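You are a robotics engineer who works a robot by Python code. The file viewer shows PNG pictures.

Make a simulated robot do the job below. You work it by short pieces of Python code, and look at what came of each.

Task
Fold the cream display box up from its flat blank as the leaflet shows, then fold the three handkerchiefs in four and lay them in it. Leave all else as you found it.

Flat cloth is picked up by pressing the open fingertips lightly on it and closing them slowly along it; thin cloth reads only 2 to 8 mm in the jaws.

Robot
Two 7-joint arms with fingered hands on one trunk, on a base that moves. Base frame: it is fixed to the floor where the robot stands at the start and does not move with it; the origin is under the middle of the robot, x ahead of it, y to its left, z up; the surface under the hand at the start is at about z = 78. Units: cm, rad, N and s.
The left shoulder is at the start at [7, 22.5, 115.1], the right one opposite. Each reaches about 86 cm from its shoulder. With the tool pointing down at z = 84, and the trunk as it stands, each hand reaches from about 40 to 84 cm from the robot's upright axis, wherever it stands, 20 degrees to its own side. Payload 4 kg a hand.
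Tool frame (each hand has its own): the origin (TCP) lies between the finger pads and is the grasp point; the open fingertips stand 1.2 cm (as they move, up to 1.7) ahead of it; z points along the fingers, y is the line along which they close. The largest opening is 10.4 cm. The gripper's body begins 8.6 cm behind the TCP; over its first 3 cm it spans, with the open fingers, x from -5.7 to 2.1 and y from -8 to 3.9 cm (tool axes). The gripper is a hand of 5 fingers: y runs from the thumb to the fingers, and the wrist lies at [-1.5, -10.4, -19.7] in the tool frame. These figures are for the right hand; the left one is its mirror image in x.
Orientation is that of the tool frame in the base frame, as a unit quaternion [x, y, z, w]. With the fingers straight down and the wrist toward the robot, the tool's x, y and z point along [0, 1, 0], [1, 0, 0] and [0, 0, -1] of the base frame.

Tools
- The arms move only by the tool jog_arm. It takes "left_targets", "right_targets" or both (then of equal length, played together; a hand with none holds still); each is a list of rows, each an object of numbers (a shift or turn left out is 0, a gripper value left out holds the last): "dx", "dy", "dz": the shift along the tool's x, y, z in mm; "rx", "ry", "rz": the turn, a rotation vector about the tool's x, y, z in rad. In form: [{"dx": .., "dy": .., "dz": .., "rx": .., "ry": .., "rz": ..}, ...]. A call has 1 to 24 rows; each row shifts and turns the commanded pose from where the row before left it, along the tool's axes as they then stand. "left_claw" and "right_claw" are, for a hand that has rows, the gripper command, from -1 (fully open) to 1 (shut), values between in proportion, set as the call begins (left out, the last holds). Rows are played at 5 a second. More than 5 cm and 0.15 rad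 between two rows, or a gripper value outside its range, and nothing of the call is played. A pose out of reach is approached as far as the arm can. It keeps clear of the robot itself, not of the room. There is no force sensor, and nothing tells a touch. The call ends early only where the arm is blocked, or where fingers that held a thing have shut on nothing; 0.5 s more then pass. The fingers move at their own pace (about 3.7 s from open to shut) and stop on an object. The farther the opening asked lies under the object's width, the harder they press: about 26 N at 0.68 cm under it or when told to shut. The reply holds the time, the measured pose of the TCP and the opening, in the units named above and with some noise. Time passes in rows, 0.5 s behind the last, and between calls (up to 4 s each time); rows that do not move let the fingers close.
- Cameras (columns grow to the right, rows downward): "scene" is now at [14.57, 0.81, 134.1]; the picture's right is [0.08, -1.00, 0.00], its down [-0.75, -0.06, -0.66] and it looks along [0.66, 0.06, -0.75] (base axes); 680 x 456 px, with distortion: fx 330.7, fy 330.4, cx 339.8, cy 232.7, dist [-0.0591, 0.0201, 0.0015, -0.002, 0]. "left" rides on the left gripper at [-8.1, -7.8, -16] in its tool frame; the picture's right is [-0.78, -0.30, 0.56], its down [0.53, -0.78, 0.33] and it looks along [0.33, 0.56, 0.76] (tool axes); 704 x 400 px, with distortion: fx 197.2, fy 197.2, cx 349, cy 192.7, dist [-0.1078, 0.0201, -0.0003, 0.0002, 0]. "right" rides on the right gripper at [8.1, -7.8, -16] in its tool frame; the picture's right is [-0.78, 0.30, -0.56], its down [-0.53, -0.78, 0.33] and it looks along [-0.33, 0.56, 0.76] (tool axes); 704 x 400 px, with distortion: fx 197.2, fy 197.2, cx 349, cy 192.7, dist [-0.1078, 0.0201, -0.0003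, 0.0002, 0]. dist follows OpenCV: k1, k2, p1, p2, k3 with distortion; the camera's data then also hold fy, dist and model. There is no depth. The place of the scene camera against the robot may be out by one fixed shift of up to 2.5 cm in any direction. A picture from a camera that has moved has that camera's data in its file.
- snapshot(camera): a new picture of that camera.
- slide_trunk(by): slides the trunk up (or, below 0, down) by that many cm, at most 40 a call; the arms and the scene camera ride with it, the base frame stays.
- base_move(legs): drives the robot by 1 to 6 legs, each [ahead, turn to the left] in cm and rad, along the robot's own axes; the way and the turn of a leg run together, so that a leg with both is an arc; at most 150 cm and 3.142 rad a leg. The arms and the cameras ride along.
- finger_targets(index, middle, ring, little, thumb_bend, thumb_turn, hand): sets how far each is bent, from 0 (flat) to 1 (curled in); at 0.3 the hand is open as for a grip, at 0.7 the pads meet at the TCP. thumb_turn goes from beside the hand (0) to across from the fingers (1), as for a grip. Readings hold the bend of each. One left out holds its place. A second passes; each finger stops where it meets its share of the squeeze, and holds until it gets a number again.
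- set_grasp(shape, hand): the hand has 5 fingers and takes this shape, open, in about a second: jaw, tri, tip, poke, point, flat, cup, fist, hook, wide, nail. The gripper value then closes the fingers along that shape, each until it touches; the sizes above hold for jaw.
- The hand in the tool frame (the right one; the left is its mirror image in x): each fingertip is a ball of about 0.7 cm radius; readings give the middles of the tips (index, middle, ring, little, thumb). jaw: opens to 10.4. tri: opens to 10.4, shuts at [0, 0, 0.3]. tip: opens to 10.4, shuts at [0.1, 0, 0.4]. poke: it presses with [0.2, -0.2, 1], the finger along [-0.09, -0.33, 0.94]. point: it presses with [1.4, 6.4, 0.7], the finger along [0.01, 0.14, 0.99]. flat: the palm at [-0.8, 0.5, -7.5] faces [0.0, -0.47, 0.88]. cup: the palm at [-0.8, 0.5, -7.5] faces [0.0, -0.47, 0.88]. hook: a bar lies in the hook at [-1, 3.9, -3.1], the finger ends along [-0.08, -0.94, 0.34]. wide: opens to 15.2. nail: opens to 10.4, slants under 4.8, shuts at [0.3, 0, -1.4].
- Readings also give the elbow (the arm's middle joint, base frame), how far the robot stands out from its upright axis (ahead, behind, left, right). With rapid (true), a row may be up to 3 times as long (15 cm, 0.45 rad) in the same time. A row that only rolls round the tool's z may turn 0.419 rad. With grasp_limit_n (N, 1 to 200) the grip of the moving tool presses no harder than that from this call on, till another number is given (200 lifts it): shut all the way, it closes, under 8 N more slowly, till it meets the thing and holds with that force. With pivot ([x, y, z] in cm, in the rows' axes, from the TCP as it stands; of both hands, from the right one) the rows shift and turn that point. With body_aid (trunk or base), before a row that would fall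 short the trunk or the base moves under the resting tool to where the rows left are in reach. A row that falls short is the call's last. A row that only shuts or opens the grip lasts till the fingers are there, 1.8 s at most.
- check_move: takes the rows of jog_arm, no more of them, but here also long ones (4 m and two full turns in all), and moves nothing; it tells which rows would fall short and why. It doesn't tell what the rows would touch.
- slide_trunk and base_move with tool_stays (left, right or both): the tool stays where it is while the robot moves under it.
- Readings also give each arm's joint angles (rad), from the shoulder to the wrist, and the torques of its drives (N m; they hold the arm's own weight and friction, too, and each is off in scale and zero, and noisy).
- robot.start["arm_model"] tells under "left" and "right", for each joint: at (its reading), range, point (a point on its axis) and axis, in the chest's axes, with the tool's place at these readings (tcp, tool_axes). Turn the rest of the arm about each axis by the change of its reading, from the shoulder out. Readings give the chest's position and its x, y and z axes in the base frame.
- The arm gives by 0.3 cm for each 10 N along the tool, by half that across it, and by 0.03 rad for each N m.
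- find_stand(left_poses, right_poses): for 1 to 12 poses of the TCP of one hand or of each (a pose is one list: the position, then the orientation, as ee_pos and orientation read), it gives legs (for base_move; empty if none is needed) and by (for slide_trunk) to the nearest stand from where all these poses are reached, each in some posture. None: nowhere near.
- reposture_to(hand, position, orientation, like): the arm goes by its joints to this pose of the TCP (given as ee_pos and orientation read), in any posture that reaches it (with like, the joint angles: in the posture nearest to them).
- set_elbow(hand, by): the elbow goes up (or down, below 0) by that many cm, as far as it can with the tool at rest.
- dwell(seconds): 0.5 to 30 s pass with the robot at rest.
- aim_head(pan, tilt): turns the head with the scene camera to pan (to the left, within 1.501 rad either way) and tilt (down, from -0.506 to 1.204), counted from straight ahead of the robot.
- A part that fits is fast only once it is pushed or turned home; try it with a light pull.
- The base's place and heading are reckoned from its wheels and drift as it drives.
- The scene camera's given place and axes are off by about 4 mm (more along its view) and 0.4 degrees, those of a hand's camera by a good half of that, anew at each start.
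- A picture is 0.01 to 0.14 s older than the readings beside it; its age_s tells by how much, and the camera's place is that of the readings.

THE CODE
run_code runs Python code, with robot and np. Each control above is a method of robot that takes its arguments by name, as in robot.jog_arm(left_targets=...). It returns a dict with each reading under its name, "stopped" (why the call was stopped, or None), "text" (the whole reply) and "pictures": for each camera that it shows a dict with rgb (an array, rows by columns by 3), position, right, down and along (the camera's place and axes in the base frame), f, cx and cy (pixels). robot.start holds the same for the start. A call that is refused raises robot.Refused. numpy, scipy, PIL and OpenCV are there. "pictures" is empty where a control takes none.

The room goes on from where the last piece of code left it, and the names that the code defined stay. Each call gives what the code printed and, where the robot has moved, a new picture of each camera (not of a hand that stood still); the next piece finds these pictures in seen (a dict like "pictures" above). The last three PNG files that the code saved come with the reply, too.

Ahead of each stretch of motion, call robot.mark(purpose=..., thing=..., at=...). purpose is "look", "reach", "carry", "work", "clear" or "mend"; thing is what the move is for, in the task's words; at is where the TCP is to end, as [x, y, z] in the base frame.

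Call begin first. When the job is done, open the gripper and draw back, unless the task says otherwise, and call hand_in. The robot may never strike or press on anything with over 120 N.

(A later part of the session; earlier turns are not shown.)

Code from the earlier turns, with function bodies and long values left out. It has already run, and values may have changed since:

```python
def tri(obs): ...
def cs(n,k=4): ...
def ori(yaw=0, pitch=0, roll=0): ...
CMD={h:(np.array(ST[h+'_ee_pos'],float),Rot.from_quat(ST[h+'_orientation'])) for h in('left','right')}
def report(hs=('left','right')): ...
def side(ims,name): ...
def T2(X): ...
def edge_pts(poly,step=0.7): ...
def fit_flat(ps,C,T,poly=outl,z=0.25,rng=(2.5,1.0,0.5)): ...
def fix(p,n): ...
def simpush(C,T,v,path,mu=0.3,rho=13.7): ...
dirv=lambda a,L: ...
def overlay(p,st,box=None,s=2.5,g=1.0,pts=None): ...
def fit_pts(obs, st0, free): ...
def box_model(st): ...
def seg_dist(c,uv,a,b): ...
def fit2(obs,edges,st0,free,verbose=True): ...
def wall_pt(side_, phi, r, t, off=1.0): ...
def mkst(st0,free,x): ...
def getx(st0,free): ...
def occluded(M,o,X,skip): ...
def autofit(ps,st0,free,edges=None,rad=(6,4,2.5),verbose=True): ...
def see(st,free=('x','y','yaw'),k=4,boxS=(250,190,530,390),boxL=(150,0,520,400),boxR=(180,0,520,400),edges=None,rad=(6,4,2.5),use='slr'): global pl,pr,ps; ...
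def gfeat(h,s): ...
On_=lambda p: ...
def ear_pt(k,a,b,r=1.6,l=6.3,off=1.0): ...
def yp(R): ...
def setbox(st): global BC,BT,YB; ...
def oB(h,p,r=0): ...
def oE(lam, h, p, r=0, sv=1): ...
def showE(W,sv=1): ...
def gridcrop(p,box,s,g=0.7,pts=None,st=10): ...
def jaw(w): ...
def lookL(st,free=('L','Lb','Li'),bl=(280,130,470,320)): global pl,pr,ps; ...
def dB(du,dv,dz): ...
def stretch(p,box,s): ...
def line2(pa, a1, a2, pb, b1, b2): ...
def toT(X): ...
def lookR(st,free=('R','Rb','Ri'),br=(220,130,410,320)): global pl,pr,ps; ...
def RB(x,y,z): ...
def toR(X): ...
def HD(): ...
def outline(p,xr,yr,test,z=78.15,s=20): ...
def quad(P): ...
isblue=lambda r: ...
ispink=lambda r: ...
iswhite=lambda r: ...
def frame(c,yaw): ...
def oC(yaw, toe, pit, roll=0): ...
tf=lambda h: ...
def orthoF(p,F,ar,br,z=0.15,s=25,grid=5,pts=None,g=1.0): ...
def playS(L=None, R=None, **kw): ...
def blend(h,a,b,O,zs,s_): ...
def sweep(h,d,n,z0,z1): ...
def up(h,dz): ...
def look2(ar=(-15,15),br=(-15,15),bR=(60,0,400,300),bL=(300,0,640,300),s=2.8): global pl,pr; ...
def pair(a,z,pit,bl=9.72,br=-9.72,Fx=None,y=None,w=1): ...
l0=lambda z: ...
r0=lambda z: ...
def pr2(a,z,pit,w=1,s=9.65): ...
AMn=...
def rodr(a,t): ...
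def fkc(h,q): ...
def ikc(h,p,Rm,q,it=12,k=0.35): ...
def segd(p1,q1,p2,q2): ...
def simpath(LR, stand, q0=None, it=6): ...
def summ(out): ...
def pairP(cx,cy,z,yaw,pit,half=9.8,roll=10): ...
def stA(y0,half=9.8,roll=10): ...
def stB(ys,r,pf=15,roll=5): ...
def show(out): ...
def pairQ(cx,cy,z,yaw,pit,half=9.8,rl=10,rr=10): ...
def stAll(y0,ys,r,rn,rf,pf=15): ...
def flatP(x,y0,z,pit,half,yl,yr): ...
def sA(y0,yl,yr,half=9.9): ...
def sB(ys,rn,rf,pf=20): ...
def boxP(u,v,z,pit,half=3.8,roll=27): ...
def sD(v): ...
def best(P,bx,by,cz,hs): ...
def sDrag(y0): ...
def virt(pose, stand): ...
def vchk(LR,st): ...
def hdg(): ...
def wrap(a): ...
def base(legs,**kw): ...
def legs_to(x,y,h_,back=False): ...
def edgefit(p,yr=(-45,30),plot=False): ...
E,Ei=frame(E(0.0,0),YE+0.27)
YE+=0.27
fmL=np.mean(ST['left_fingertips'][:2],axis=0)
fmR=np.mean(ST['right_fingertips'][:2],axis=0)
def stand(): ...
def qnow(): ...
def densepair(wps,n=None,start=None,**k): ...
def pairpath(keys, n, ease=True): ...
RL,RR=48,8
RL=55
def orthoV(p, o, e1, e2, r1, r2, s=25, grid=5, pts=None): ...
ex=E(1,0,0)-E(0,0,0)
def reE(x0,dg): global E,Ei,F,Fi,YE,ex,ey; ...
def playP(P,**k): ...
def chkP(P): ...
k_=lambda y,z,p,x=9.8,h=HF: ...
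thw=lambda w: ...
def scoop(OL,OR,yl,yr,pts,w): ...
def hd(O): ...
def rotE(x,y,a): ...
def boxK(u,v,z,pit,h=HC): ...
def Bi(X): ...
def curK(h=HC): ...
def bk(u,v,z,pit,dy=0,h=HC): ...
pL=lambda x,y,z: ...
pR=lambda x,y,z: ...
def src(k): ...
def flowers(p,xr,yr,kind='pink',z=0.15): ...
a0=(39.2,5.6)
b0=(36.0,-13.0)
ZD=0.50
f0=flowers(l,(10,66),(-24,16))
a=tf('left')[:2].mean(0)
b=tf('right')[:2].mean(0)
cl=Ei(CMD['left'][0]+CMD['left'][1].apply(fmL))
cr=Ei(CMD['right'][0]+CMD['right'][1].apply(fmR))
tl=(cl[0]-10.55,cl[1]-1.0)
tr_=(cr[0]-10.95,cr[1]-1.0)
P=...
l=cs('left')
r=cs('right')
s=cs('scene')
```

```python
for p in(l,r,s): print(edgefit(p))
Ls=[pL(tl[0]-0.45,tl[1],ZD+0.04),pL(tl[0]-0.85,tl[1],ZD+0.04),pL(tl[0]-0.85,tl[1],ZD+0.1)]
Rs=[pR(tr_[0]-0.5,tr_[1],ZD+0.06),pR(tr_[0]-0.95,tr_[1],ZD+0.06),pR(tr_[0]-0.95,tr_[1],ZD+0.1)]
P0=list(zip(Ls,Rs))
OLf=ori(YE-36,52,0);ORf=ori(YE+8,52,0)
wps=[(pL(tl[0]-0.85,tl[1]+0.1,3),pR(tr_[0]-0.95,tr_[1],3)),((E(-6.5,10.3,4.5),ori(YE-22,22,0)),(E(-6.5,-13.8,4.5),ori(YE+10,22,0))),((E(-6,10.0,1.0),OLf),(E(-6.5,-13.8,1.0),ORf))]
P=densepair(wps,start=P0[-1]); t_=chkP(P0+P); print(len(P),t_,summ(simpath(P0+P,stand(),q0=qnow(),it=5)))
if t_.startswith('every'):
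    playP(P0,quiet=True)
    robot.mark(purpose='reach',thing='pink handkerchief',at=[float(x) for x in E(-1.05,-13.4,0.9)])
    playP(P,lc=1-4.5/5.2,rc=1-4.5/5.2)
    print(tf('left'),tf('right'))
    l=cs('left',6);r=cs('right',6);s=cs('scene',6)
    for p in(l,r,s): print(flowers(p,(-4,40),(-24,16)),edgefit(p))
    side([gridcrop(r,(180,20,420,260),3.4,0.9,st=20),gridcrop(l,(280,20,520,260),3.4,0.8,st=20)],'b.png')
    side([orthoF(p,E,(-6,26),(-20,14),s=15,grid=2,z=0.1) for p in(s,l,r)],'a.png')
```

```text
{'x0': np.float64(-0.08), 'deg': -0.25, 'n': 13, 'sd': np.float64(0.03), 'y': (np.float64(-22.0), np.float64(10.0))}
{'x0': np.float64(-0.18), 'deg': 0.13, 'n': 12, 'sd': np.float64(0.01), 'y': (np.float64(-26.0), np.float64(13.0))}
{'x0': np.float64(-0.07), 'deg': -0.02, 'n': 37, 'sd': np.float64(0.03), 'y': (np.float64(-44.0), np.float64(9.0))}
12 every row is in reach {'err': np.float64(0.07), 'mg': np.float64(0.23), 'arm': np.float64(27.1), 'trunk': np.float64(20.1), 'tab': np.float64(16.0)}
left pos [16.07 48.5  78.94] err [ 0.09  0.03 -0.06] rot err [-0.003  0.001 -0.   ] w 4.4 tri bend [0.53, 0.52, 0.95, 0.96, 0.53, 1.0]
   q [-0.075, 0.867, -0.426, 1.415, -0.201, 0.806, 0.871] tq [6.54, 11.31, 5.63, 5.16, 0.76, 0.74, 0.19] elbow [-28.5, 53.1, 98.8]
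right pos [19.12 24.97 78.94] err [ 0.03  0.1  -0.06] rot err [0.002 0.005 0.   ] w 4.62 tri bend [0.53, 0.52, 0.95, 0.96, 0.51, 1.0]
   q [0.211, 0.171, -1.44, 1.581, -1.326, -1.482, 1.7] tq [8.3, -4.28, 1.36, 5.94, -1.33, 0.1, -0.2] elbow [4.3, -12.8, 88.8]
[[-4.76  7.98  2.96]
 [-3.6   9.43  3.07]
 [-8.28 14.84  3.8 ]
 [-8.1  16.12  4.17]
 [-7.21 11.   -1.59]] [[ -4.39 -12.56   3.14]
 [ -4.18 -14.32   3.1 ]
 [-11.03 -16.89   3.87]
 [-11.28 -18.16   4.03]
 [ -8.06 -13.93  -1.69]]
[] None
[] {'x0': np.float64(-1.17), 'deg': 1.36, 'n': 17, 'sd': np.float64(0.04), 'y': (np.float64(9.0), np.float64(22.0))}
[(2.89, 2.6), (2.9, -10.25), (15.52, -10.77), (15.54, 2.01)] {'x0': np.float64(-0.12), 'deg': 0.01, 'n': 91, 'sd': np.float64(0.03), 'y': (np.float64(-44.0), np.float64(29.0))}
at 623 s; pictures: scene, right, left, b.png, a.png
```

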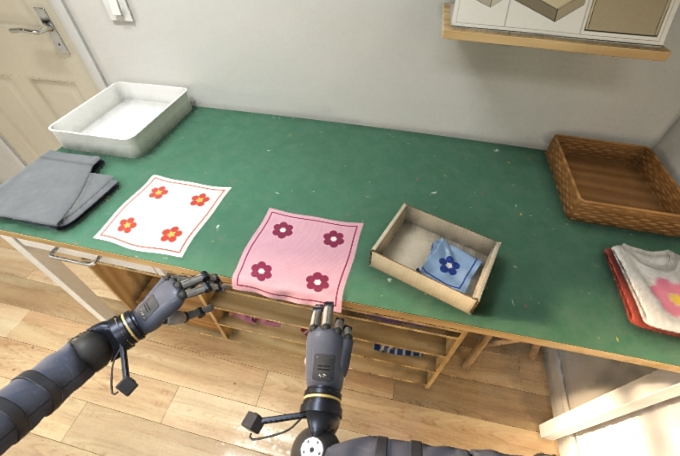

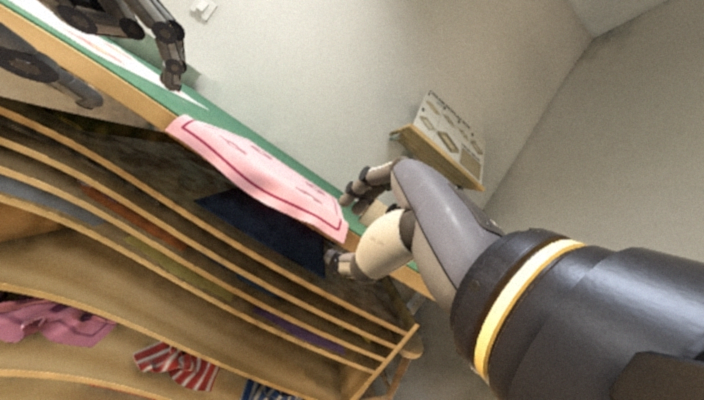

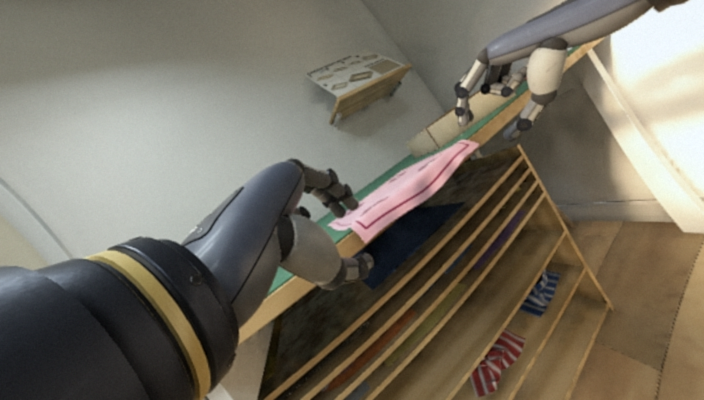

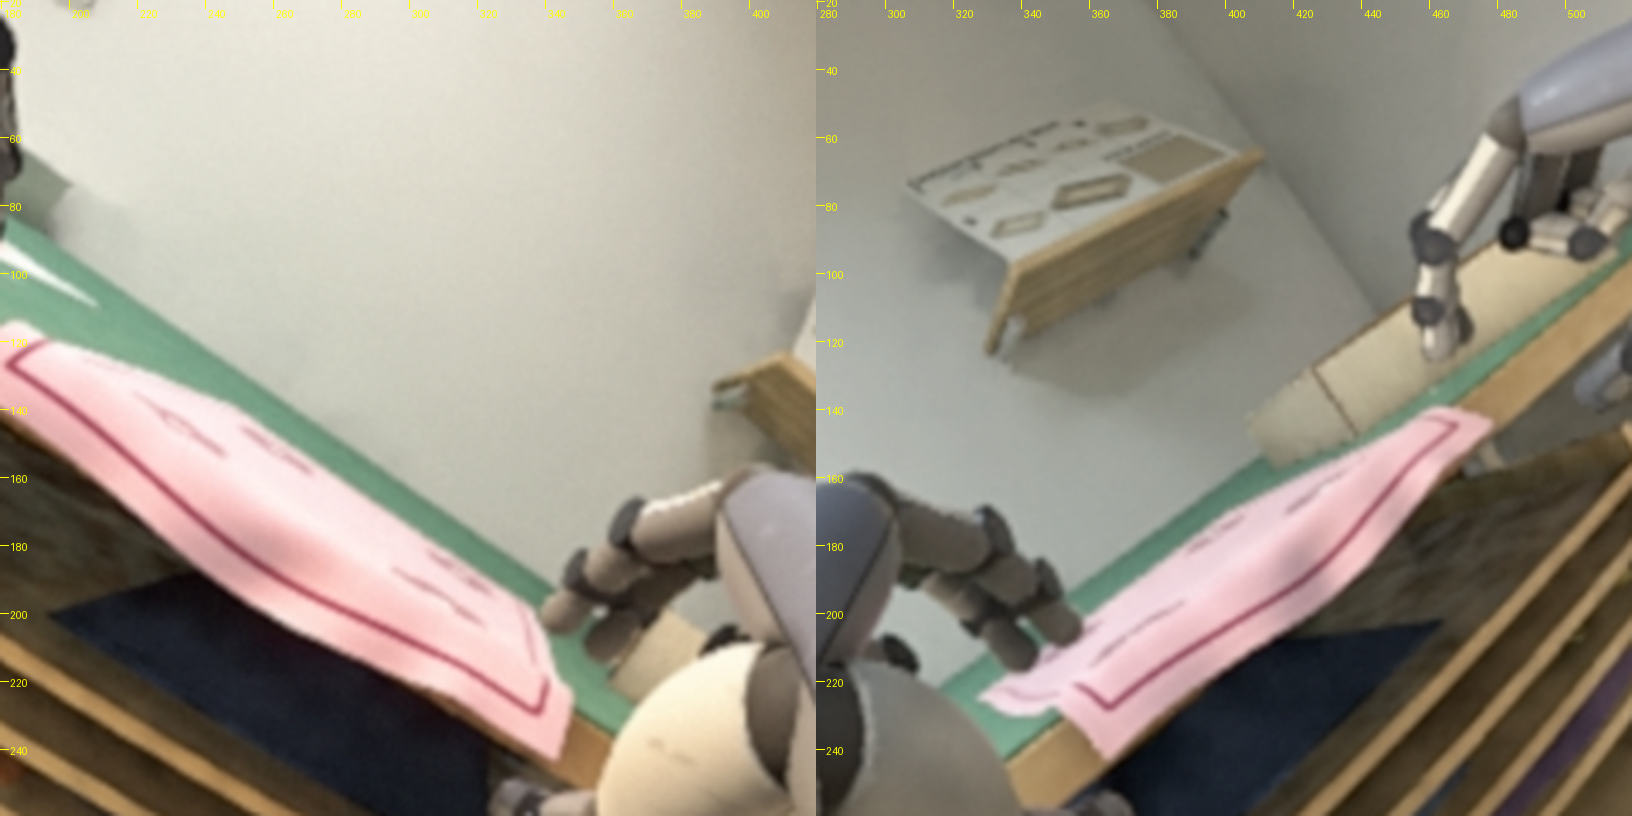

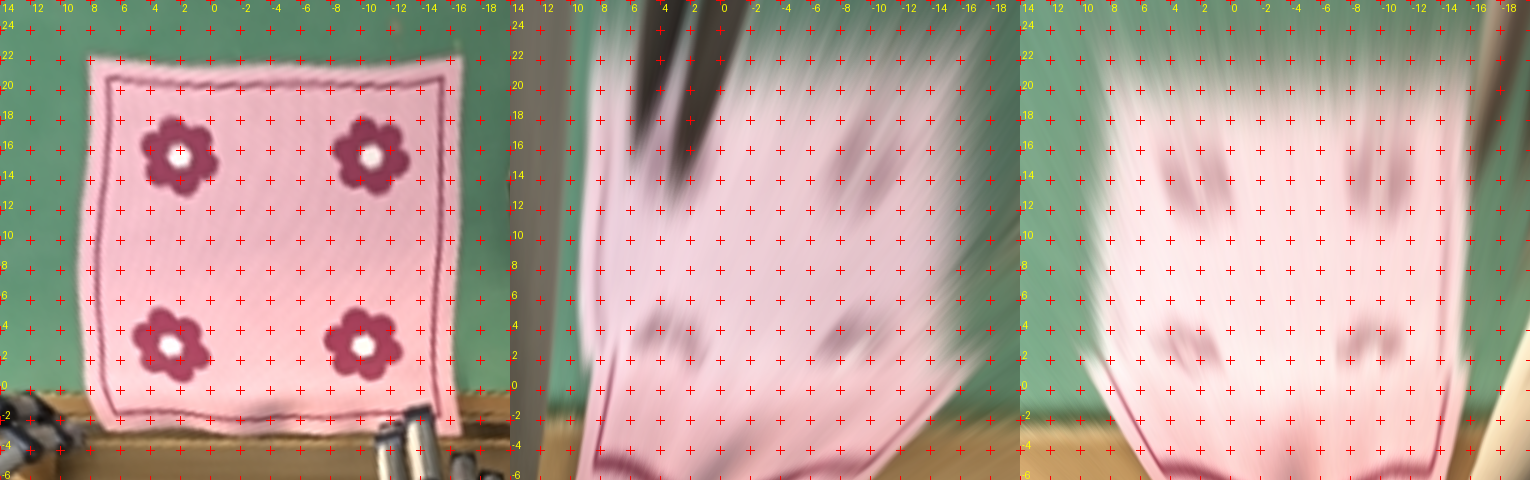

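```python
for nm,obs in [('NR corner',[(r,(343.6,243)),(l,(478.3,145.1))]),('NR line',[(r,(338.6,229.5)),(l,(468,144.5))]),('NL line',[(r,(181.6,126.9)),(l,(366,227.7))]),('NL corner',[(r,(165.5,130.5)),(l,(365.4,243.6))])]:
    X,e=tri(obs); print(nm,Ei(X).round(2),e)
side([gridcrop(r,(140,90,260,190),7,0.9,st=10),gridcrop(s,(215,255,360,330),6,0.9,st=10)],'a.png')
```

```text
NR corner [ -1.47 -16.17  -1.94] [array([-0.2,  0.4]), array([-0.2, -0.2])]
NR line [ -1.07 -14.71  -0.87] [array([-0.1,  0.2]), array([-0.1, -0.1])]
NL line [-1.13  7.32 -0.84] [array([ 0.3, -0.4]), array([0.3, 0.3])]
NL corner [-1.28  8.57 -2.25] [array([ 0.1, -0. ]), array([0., 0.])]
at 623 s; pictures: a.png
```

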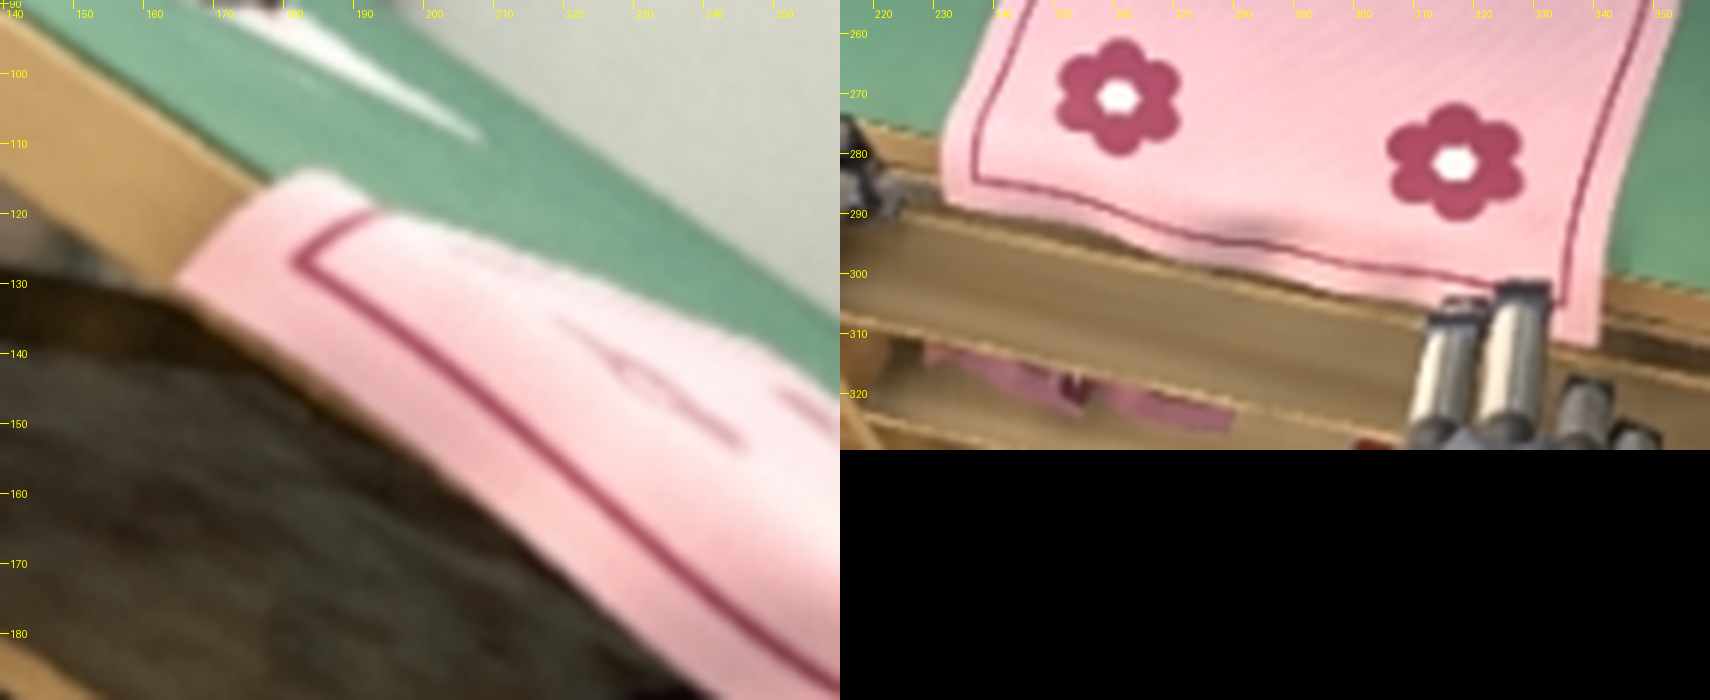

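```python
W=4.5
pts=[(-6.6,-2.3),(-5.4,-3.0),(-3.8,-3.4),(-2.2,-3.45),(-1.05,-3.4),(-0.95,-2.9),(-1.25,-2.2),(-1.65,-1.5),(-1.8,-1.0)]
P=scoop(OLf,ORf,6.65,-13.8,pts,W)
print([Ei(p[0]).round(1) for p in P[0]],[Ei(p[0]).round(1) for p in P[-1]])
fin=(E(-0.9,6.3,1.1),OLf),(E(-1.0,-13.7,1.05),ORf)
t_=chkP(P+[fin]);print(t_)
if t_.startswith('every'):
    playP(P,quiet=True)
    print(tf('left'),tf('right'))
    l=cs('left',3);r=cs('right',3)
    side([gridcrop(r,(220,120,420,300),4.2,0.8,st=20),gridcrop(l,(280,120,480,300),4.2,0.7,st=20)],'b.png')
```

```text
[array([-5.3,  9.8,  0.2]), array([ -5. , -14.4,   0.2])] [array([-0.5,  5.7,  1.5]), array([ -0.2, -13.6,   1.5])]
every row is in reach
[[ 0.72  3.68  3.44]
 [ 1.87  5.14  3.55]
 [-2.82 10.53  4.29]
 [-2.63 11.81  4.66]
 [-1.74  6.7  -1.11]] [[  1.99 -12.41   3.59]
 [  2.2  -14.18   3.55]
 [ -4.65 -16.73   4.34]
 [ -4.91 -17.99   4.51]
 [ -1.69 -13.79  -1.23]]
at 625 s; pictures: scene, right, left, b.png
```

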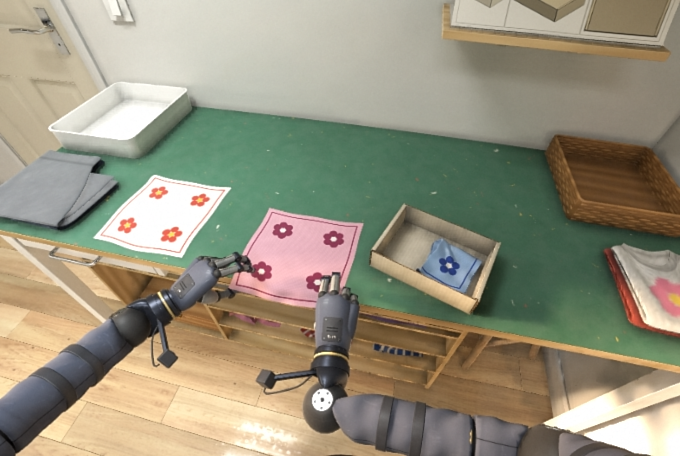

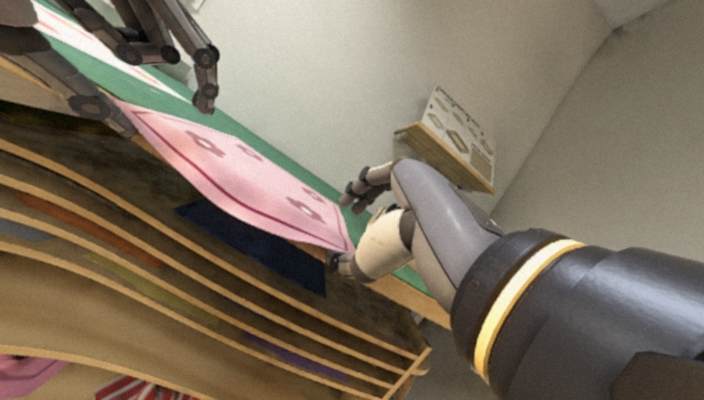

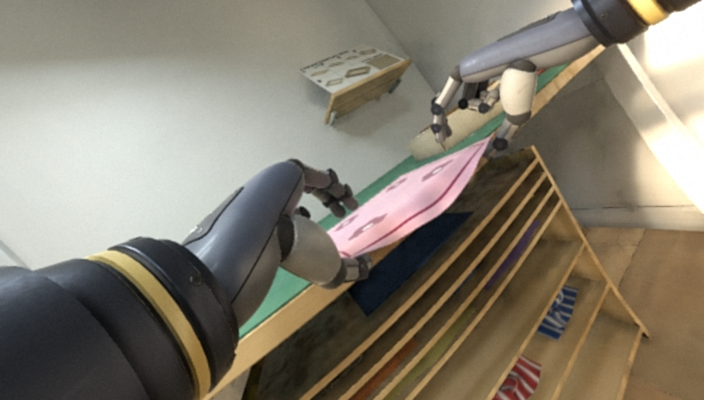

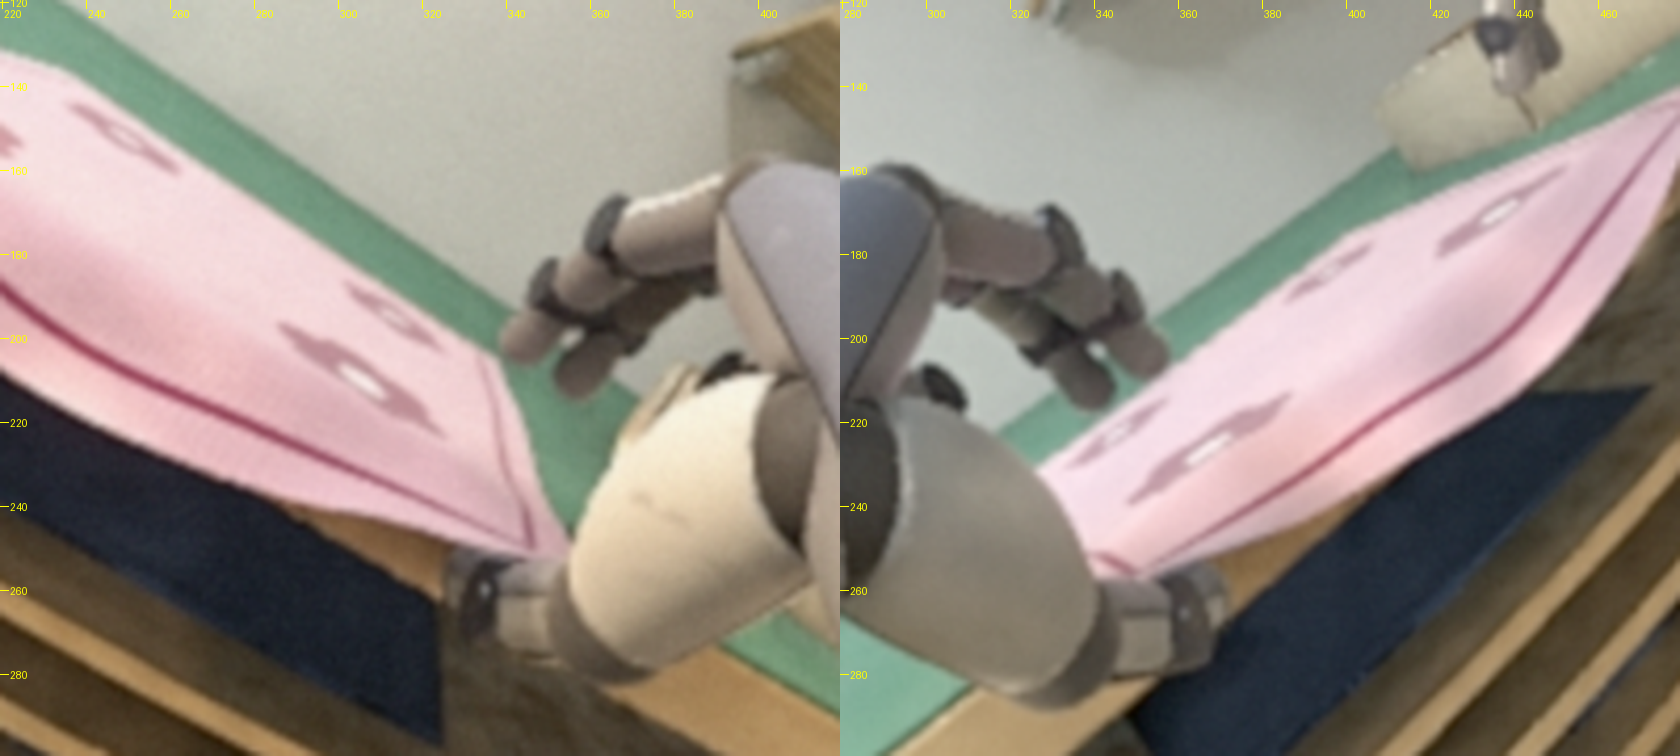

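```python
P2=[tuple((P[-1][k][0]+(fin[k][0]-P[-1][k][0])*min(1,(i+1)/8),fin[k][1]) for k in(0,1)) for i in range(9)]
playP(P2,lc=1,rc=1)
print(tf('left'),tf('right'))
l=cs('left',4);r=cs('right',4);s=cs('scene',4)
side([gridcrop(r,(160,60,420,300),3.2,0.9,st=20),gridcrop(l,(280,60,540,300),3.2,0.8,st=20)],'b.png')
orthoF(s,E,(-8,24),(-22,14),s=26,grid=2,z=0.1).save('a.png')
print(flowers(s,(-4,40),(-24,16)))
```

```text
left pos [21.7  45.6  79.09] err [ 0.12  0.01 -0.01] rot err [-0.003  0.001 -0.   ] w 0.0 tri bend [0.7, 0.7, 0.95, 0.97, 0.7, 1.0]
   q [0.08, 0.78, -0.529, 1.388, -0.262, 0.703, 0.915] tq [6.65, 8.98, 4.82, 4.42, 0.41, 0.55, 0.12] elbow [-24.5, 52.4, 97.0]
right pos [24.56 25.9  79.04] err [ 0.05  0.09 -0.01] rot err [ 0.002  0.006 -0.   ] w 0.0 tri bend [0.7, 0.71, 0.95, 0.96, 0.69, 1.0]
   q [0.29, 0.178, -1.375, 1.529, -1.253, -1.393, 1.723] tq [9.46, -3.24, 1.41, 5.64, -1.12, 0.01, -0.23] elbow [6.8, -12.1, 89.6]
[[-0.96  5.34  1.04]
 [ 0.32  6.58  0.98]
 [-3.21 11.17  4.01]
 [-3.12 12.39  4.3 ]
 [-0.88  6.4   0.19]] [[ -0.57 -12.63   1.07]
 [ -0.3  -14.34   0.9 ]
 [ -5.51 -16.79   3.97]
 [ -5.76 -18.06   4.14]
 [ -1.39 -13.7   -0.23]]
[(2.53, 2.66), (2.72, -10.16), (14.94, 2.25), (15.28, -10.53)]
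at 628 s; pictures: scene, right, left, b.png, a.png
```

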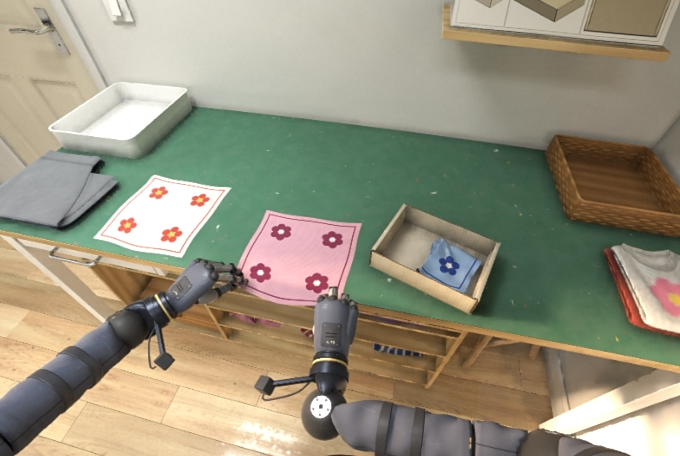

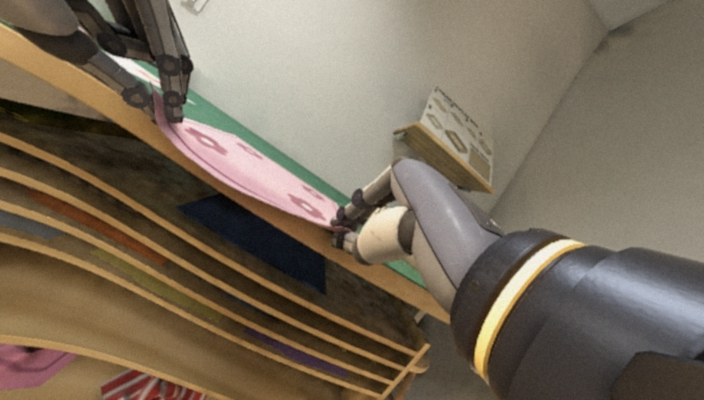

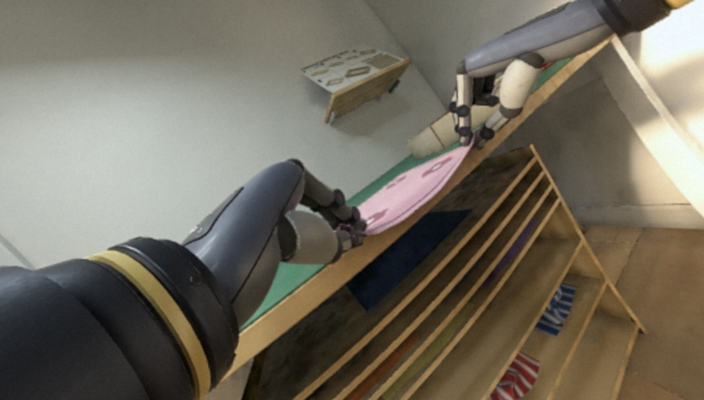

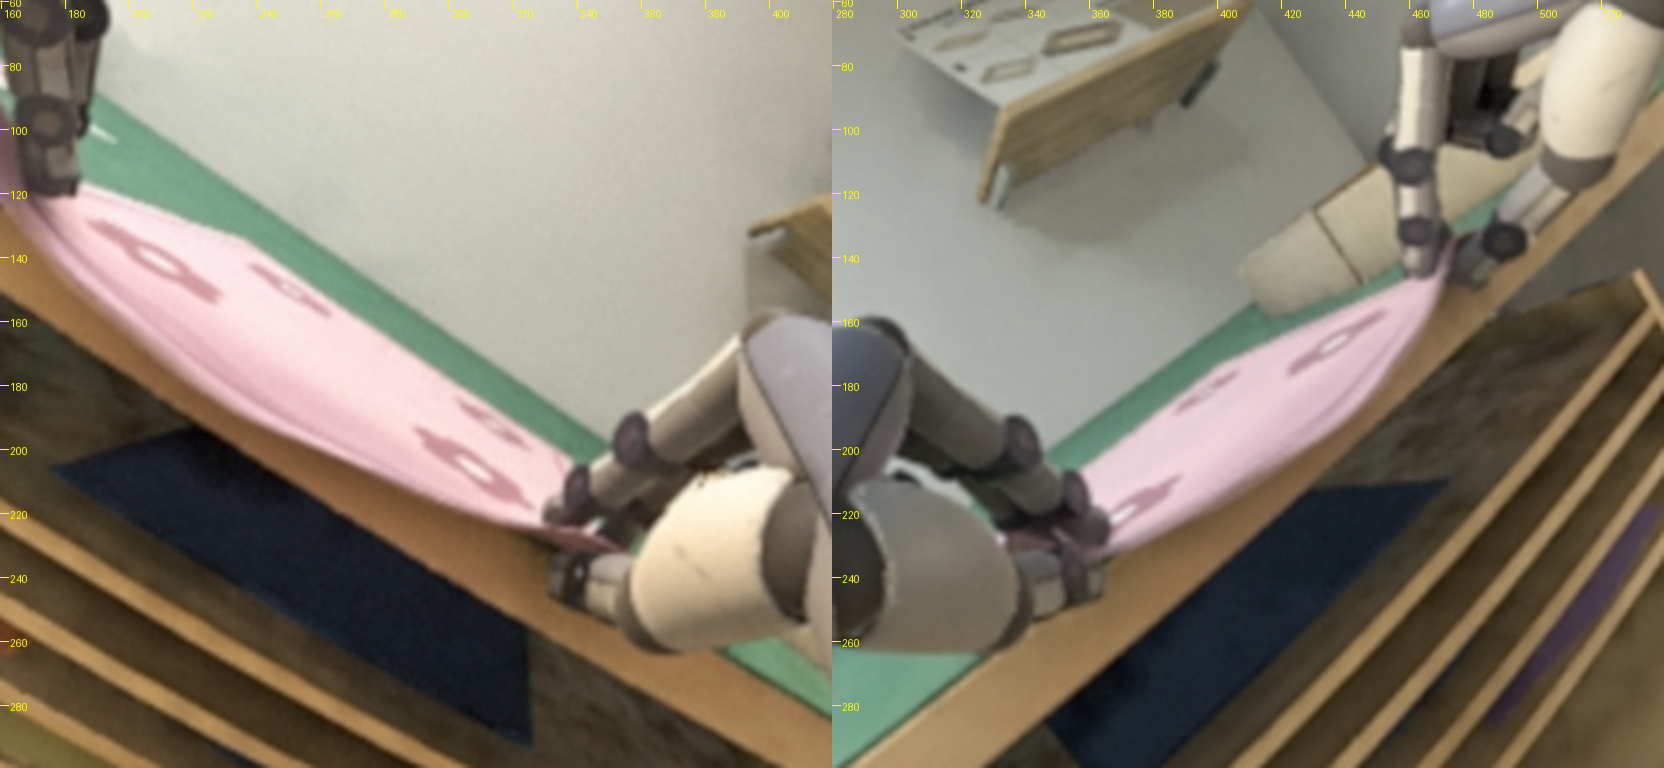

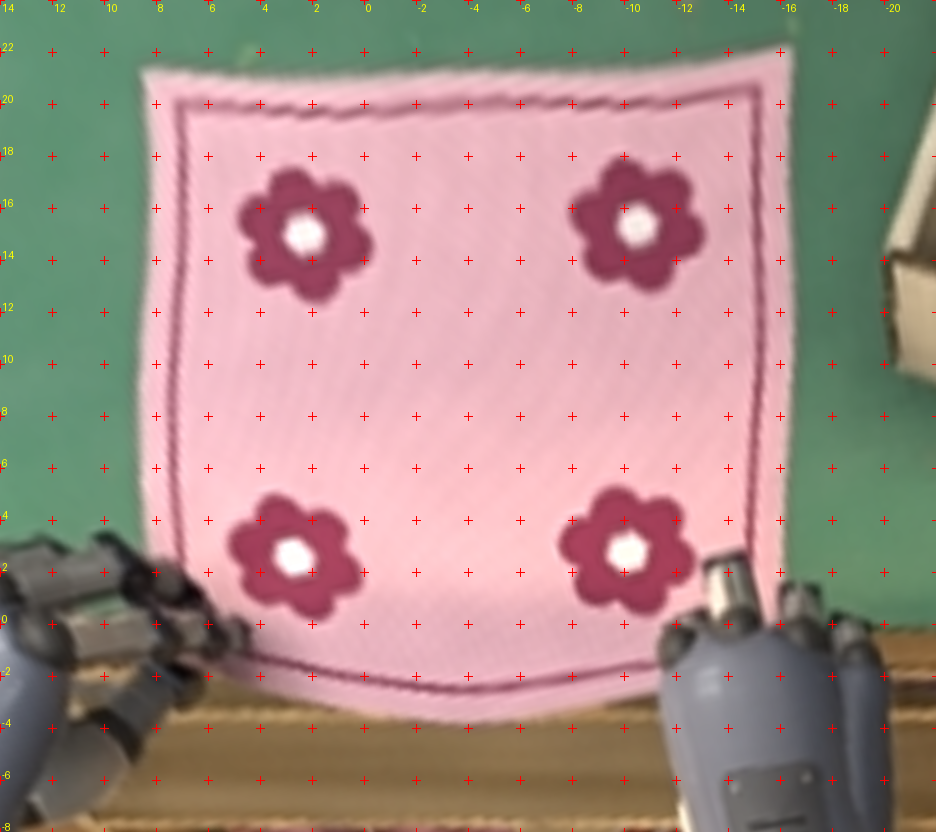

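```python
DY=-1.5; HF0=10.0; HF=10.2
lift=[((E(1.5,6.3,9),ori(YE-22,42,-20)),(E(1.5,-13.7,9),ori(YE+6,40,3))),pairQ(4.5,-3.6,18,10,24,HF0,42,RR),pairQ(7,-1.5+DY,25.5,35,8,HF0,RL,RR)]
P1=densepair(lift,16)
s0=stand(); s1=(s0[0],s0[1],46,s0[3]); print(s0)
o1=simpath(P1,s0,q0=qnow(),it=5); print(summ(o1))
q1={h:o1[-1][h]['q'] for h in AMn}
o2=simpath([P1[-1]]*10,[(s0[0],s0[1],s0[2]+(46-s0[2])*(i+1)/10,s0[3]) for i in range(10)],q0=q1,it=5); print(summ(o2))
q2={h:o2[-1][h]['q'] for h in AMn}
kk=lambda y,z,p,x=9.8:(x,y+DY,z,90,p,HF,RL,RR)
Pm=pairpath([(7,-1.5+DY,25.5,35,8,HF0,RL,RR),kk(1,24.8,0)],12)
Pa=pairpath([kk(1,24.8,0),kk(2.4,22.4,2),kk(6,18.5,6),kk(10,14.5,10),kk(13,11,14),kk(15.3,9,15)],14)
Pb=pairpath([kk(15.3,9,15),kk(12.3,8.9,16),kk(8.5,7.6,19),kk(5.5,5.3,23),kk(3.5,2.7,27)],10)
o3=simpath(Pm+Pa+Pb,s1,q0=q2,it=5); print(summ(o3)); show(o3[11::4])
t_=chkP(P1); print(t_)
if t_.startswith('every'):
    robot.mark(purpose='carry',thing='pink handkerchief',at=[float(x) for x in Pm[-1][1][0]])
    playP(P1)
    s=cs('scene',4)
    gridcrop(s,(170,100,430,340),4.5,0.9,st=20).save('a.png')
```

```text
(np.float64(-46.23862356271312), np.float64(-26.252130682209046), np.float64(12.306815528157012), 120.91)
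{'err': np.float64(0.07), 'mg': np.float64(0.27), 'arm': np.float64(32.7), 'trunk': np.float64(25.3), 'tab': np.float64(14.8)}
{'err': np.float64(0.0), 'mg': np.float64(0.31), 'arm': np.float64(32.7), 'trunk': np.float64(36.2), 'tab': np.float64(27.4)}
{'err': np.float64(0.0), 'mg': np.float64(0.23), 'arm': np.float64(25.0), 'trunk': np.float64(27.5), 'tab': np.float64(15.2)}
l e0.0 m0.23(j2) [ 0.6 -0.2 -1.1  1.9 -0.5 -1.7  2.1] el[-39.   3.  17.] | r e0.0 m0.47(j6) [ 1.1  0.7 -0.5  1.2  1.3 -1.5 -0.5] el[  6. -33.  32.] arm25 tr29 tab28
l e0.0 m0.32(j2) [ 0.5 -0.1 -1.1  1.8 -0.5 -1.5  2.1] el[-42.   4.  15.] | r e0.0 m0.61(j6) [ 1.   0.6 -0.5  1.1  1.3 -1.4 -0.6] el[  5. -32.  30.] arm28 tr29 tab27
l e0.0 m0.41(j2) [ 0.5  0.  -1.   1.7 -0.6 -1.3  2.1] el[-46.   5.  14.] | r e0.0 m0.77(j6) [ 1.   0.5 -0.5  0.9  1.3 -1.2 -0.7] el[  3. -28.  28.] arm30 tr30 tab23
l e0.0 m0.49(j2) [ 0.5  0.1 -1.   1.6 -0.7 -1.1  2.2] el[-48.   6.  14.] | r e0.0 m0.55(j4) [ 1.   0.3 -0.4  0.6  1.3 -1.1 -1. ] el[  1. -23.  28.] arm31 tr32 tab17
l e0.0 m0.49(j2) [ 0.5  0.1 -1.1  1.5 -0.8 -1.2  2.3] el[-48.   6.  14.] | r e0.0 m0.56(j4) [ 1.   0.3 -0.4  0.6  1.3 -1.1 -1. ] el[  1. -24.  27.] arm31 tr32 tab17
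l e0.0 m0.43(j2) [ 0.5  0.  -1.3  1.5 -0.9 -1.3  2.4] el[-45.   6.  14.] | r e0.0 m0.82(j4) [ 0.8  0.4 -0.3  0.9  1.4 -1.1 -1.1] el[ -0. -30.  22.] arm30 tr29 tab17
l e0.0 m0.34(j2) [ 0.5 -0.1 -1.5  1.2 -0.9 -1.4  2.6] el[-43.   4.  15.] | r e0.0 m0.78(j4) [ 0.6  0.4 -0.1  0.8  1.5 -1.1 -1.3] el[ -2. -32.  20.] arm29 tr28 tab15
every row is in reach
left pos [ 24.01  44.88 103.38] err [ 0.12  0.06 -0.12] rot err [ 0.001  0.001 -0.001] w 0.0 tri bend [0.69, 0.72, 1.0, 1.0, 0.7, 1.0]
   q [0.986, 1.349, -1.258, 2.238, 0.279, -0.545, 2.222] tq [9.31, 5.56, 7.86, 2.19, -0.44, 0.41, 0.08] elbow [-23.9, 62.6, 116.4]
right pos [ 37.83  30.43 103.45] err [ 0.12  0.06 -0.05] rot err [-0.001  0.003  0.001] w 0.0 tri bend [0.71, 0.71, 1.0, 1.0, 0.69, 1.0]
   q [1.011, 0.22, -0.782, 1.651, 0.637, -1.433, 0.576] tq [20.4, -0.38, 5.61, 3.77, -0.59, 0.9, -0.13] elbow [24.8, -7.2, 104.8]
at 636 s; pictures: scene, right, left, a.png
```

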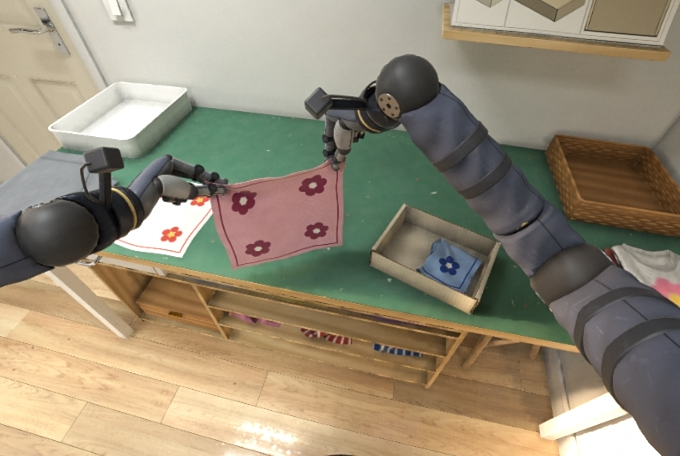

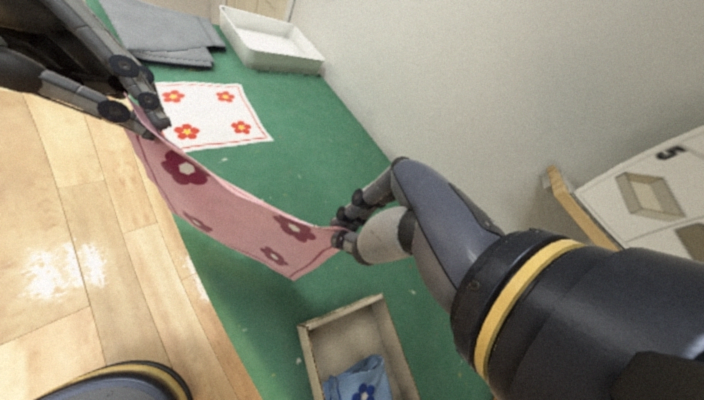

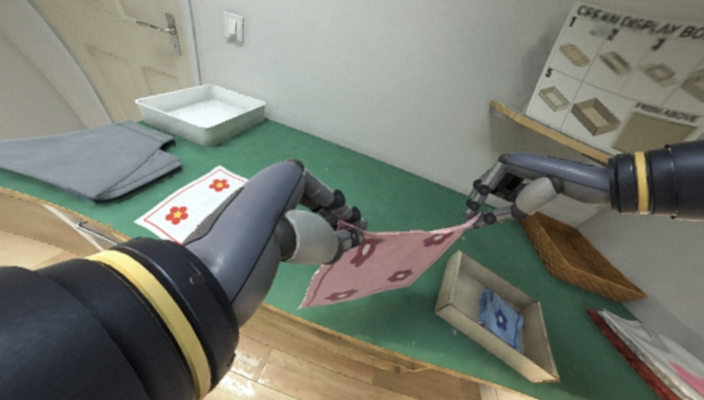

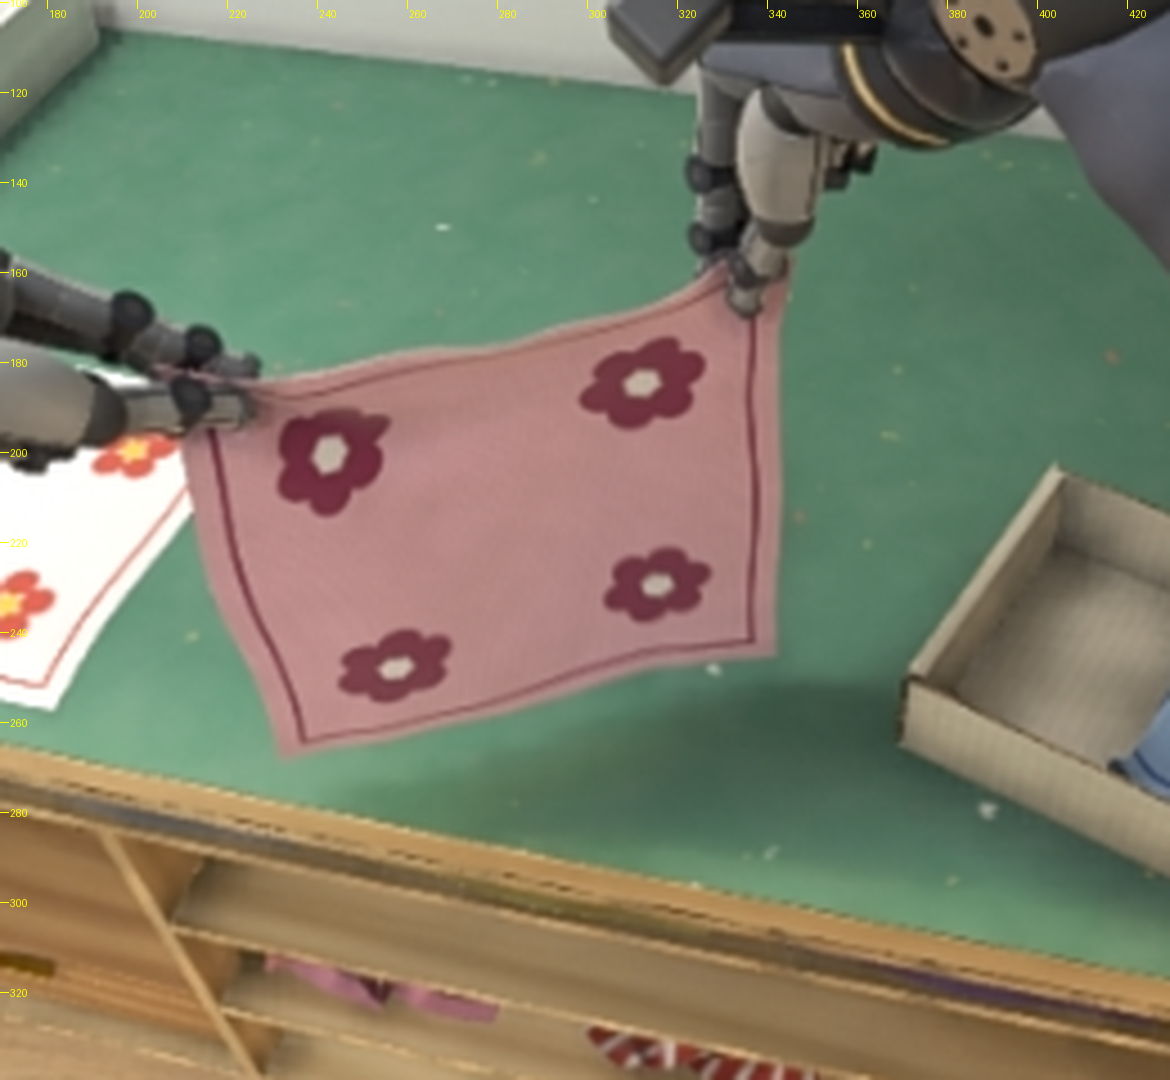

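```python
HF=10.1
base([[0,np.radians(46-(hdg()-YE))]],tool_stays='both')
c,yw,hh=curK(); print(c,yw,hh)
kk=lambda y,z,p,x=9.8,h=None:(x,y+DY,z,90,p,h or HF,RL,RR)
Pm=pairpath([(c[0],c[1],c[2],yw,8,hh,RL,RR),kk(1,24.8,0,10.0)],12)
t_=chkP(Pm); print(t_,summ(simpath(Pm,stand(),q0=qnow(),it=5)))
if t_.startswith('every'):
    playP(Pm)
    s=cs('scene',4);l=cs('left',4);r=cs('right',4)
    for p in(s,l,r): print(edgefit(p))
    side([orthoV(p,E(0,1+DY,0),ex,np.array([0,0,1.]),(-8,28),(-3,30),s=16,grid=2) for p in(s,l,r)],'a.png')
```

```text
base in E [-45.9 -26.1] heading 47.0 None
[ 6.77573508 -2.10024716 25.4       ] 36.117459217558725 9.970265793849231
every row is in reach {'err': np.float64(0.09), 'mg': np.float64(0.22), 'arm': np.float64(24.8), 'trunk': np.float64(29.0), 'tab': np.float64(27.7)}
left pos [ 23.41  38.91 102.79] err [ 0.01 -0.08 -0.01] rot err [0.001 0.    0.002] w 0.0 tri bend [0.69, 0.72, 1.0, 1.0, 0.7, 1.0]
   q [1.066, -0.051, -1.433, 1.843, -0.026, -1.824, 2.559] tq [13.14, -3.83, 6.84, 3.15, -0.98, 0.07, 0.12] elbow [-13.6, 46.8, 105.4]
right pos [ 43.33  42.   102.8 ] err [-0.04 -0.05  0.  ] rot err [0.003 0.001 0.   ] w 0.0 tri bend [0.71, 0.71, 1.0, 1.0, 0.69, 1.0]
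   q [1.061, 0.679, -0.478, 1.176, 1.321, -1.546, -0.499] tq [21.12, 5.64, 4.75, 3.56, 0.33, 0.68, -0.17] elbow [34.2, 8.0, 109.7]
{'x0': np.float64(-0.05), 'deg': 0.75, 'n': 88, 'sd': np.float64(0.02), 'y': (np.float64(-43.0), np.float64(29.0))}
{'x0': np.float64(-0.31), 'deg': 0.71, 'n': 36, 'sd': np.float64(0.02), 'y': (np.float64(-17.0), np.float64(5.0))}
{'x0': np.float64(-0.32), 'deg': 0.65, 'n': 64, 'sd': np.float64(0.03), 'y': (np.float64(-26.0), np.float64(28.0))}
at 649 s; pictures: scene, right, left, a.png
```

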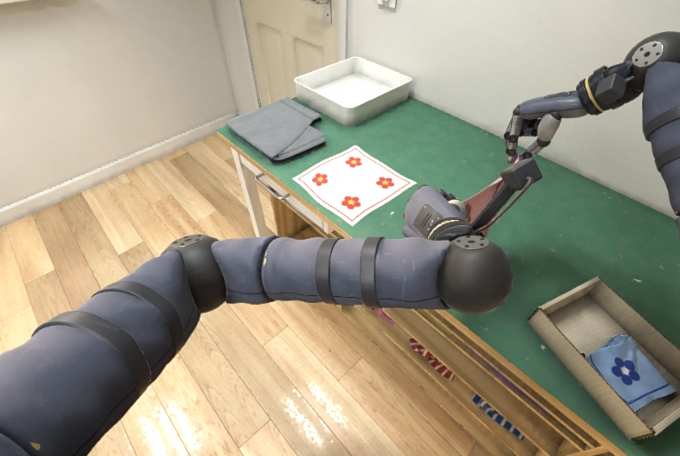

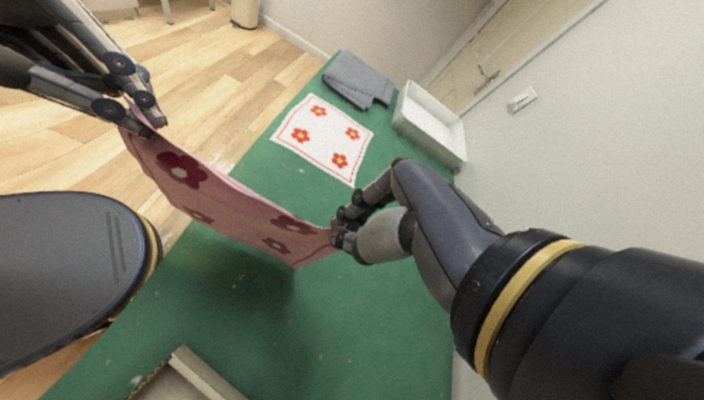

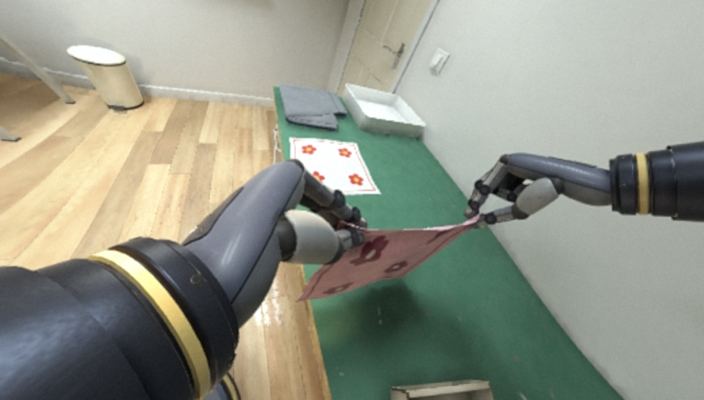

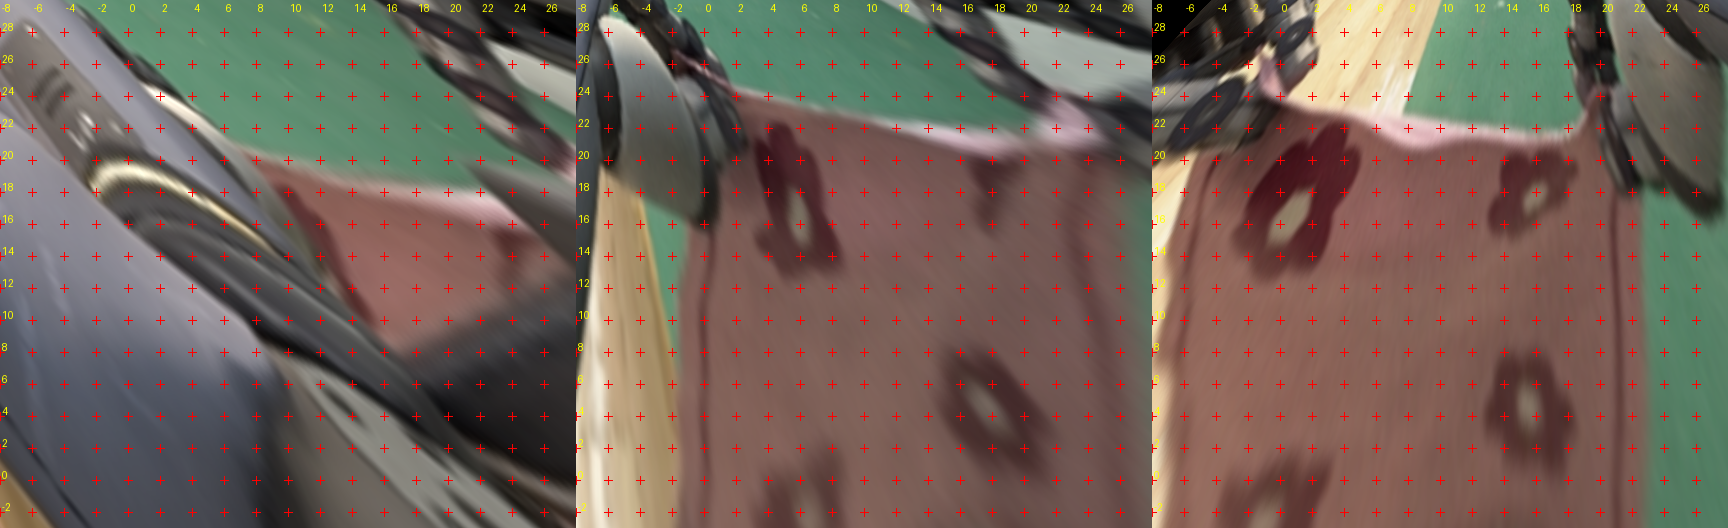

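```python
reE(-0.31,0.68)
side([gridcrop(r,(110,110,350,290),3.6,0.7,st=10),gridcrop(l,(280,190,500,320),3.9,0.7,st=10)],'b.png')
print(curK())
```

```text
(array([10.30333992, -0.62232346, 24.8       ]), np.float64(89.32000000000002), np.float64(10.099999999999996))
at 649 s; pictures: b.png
```

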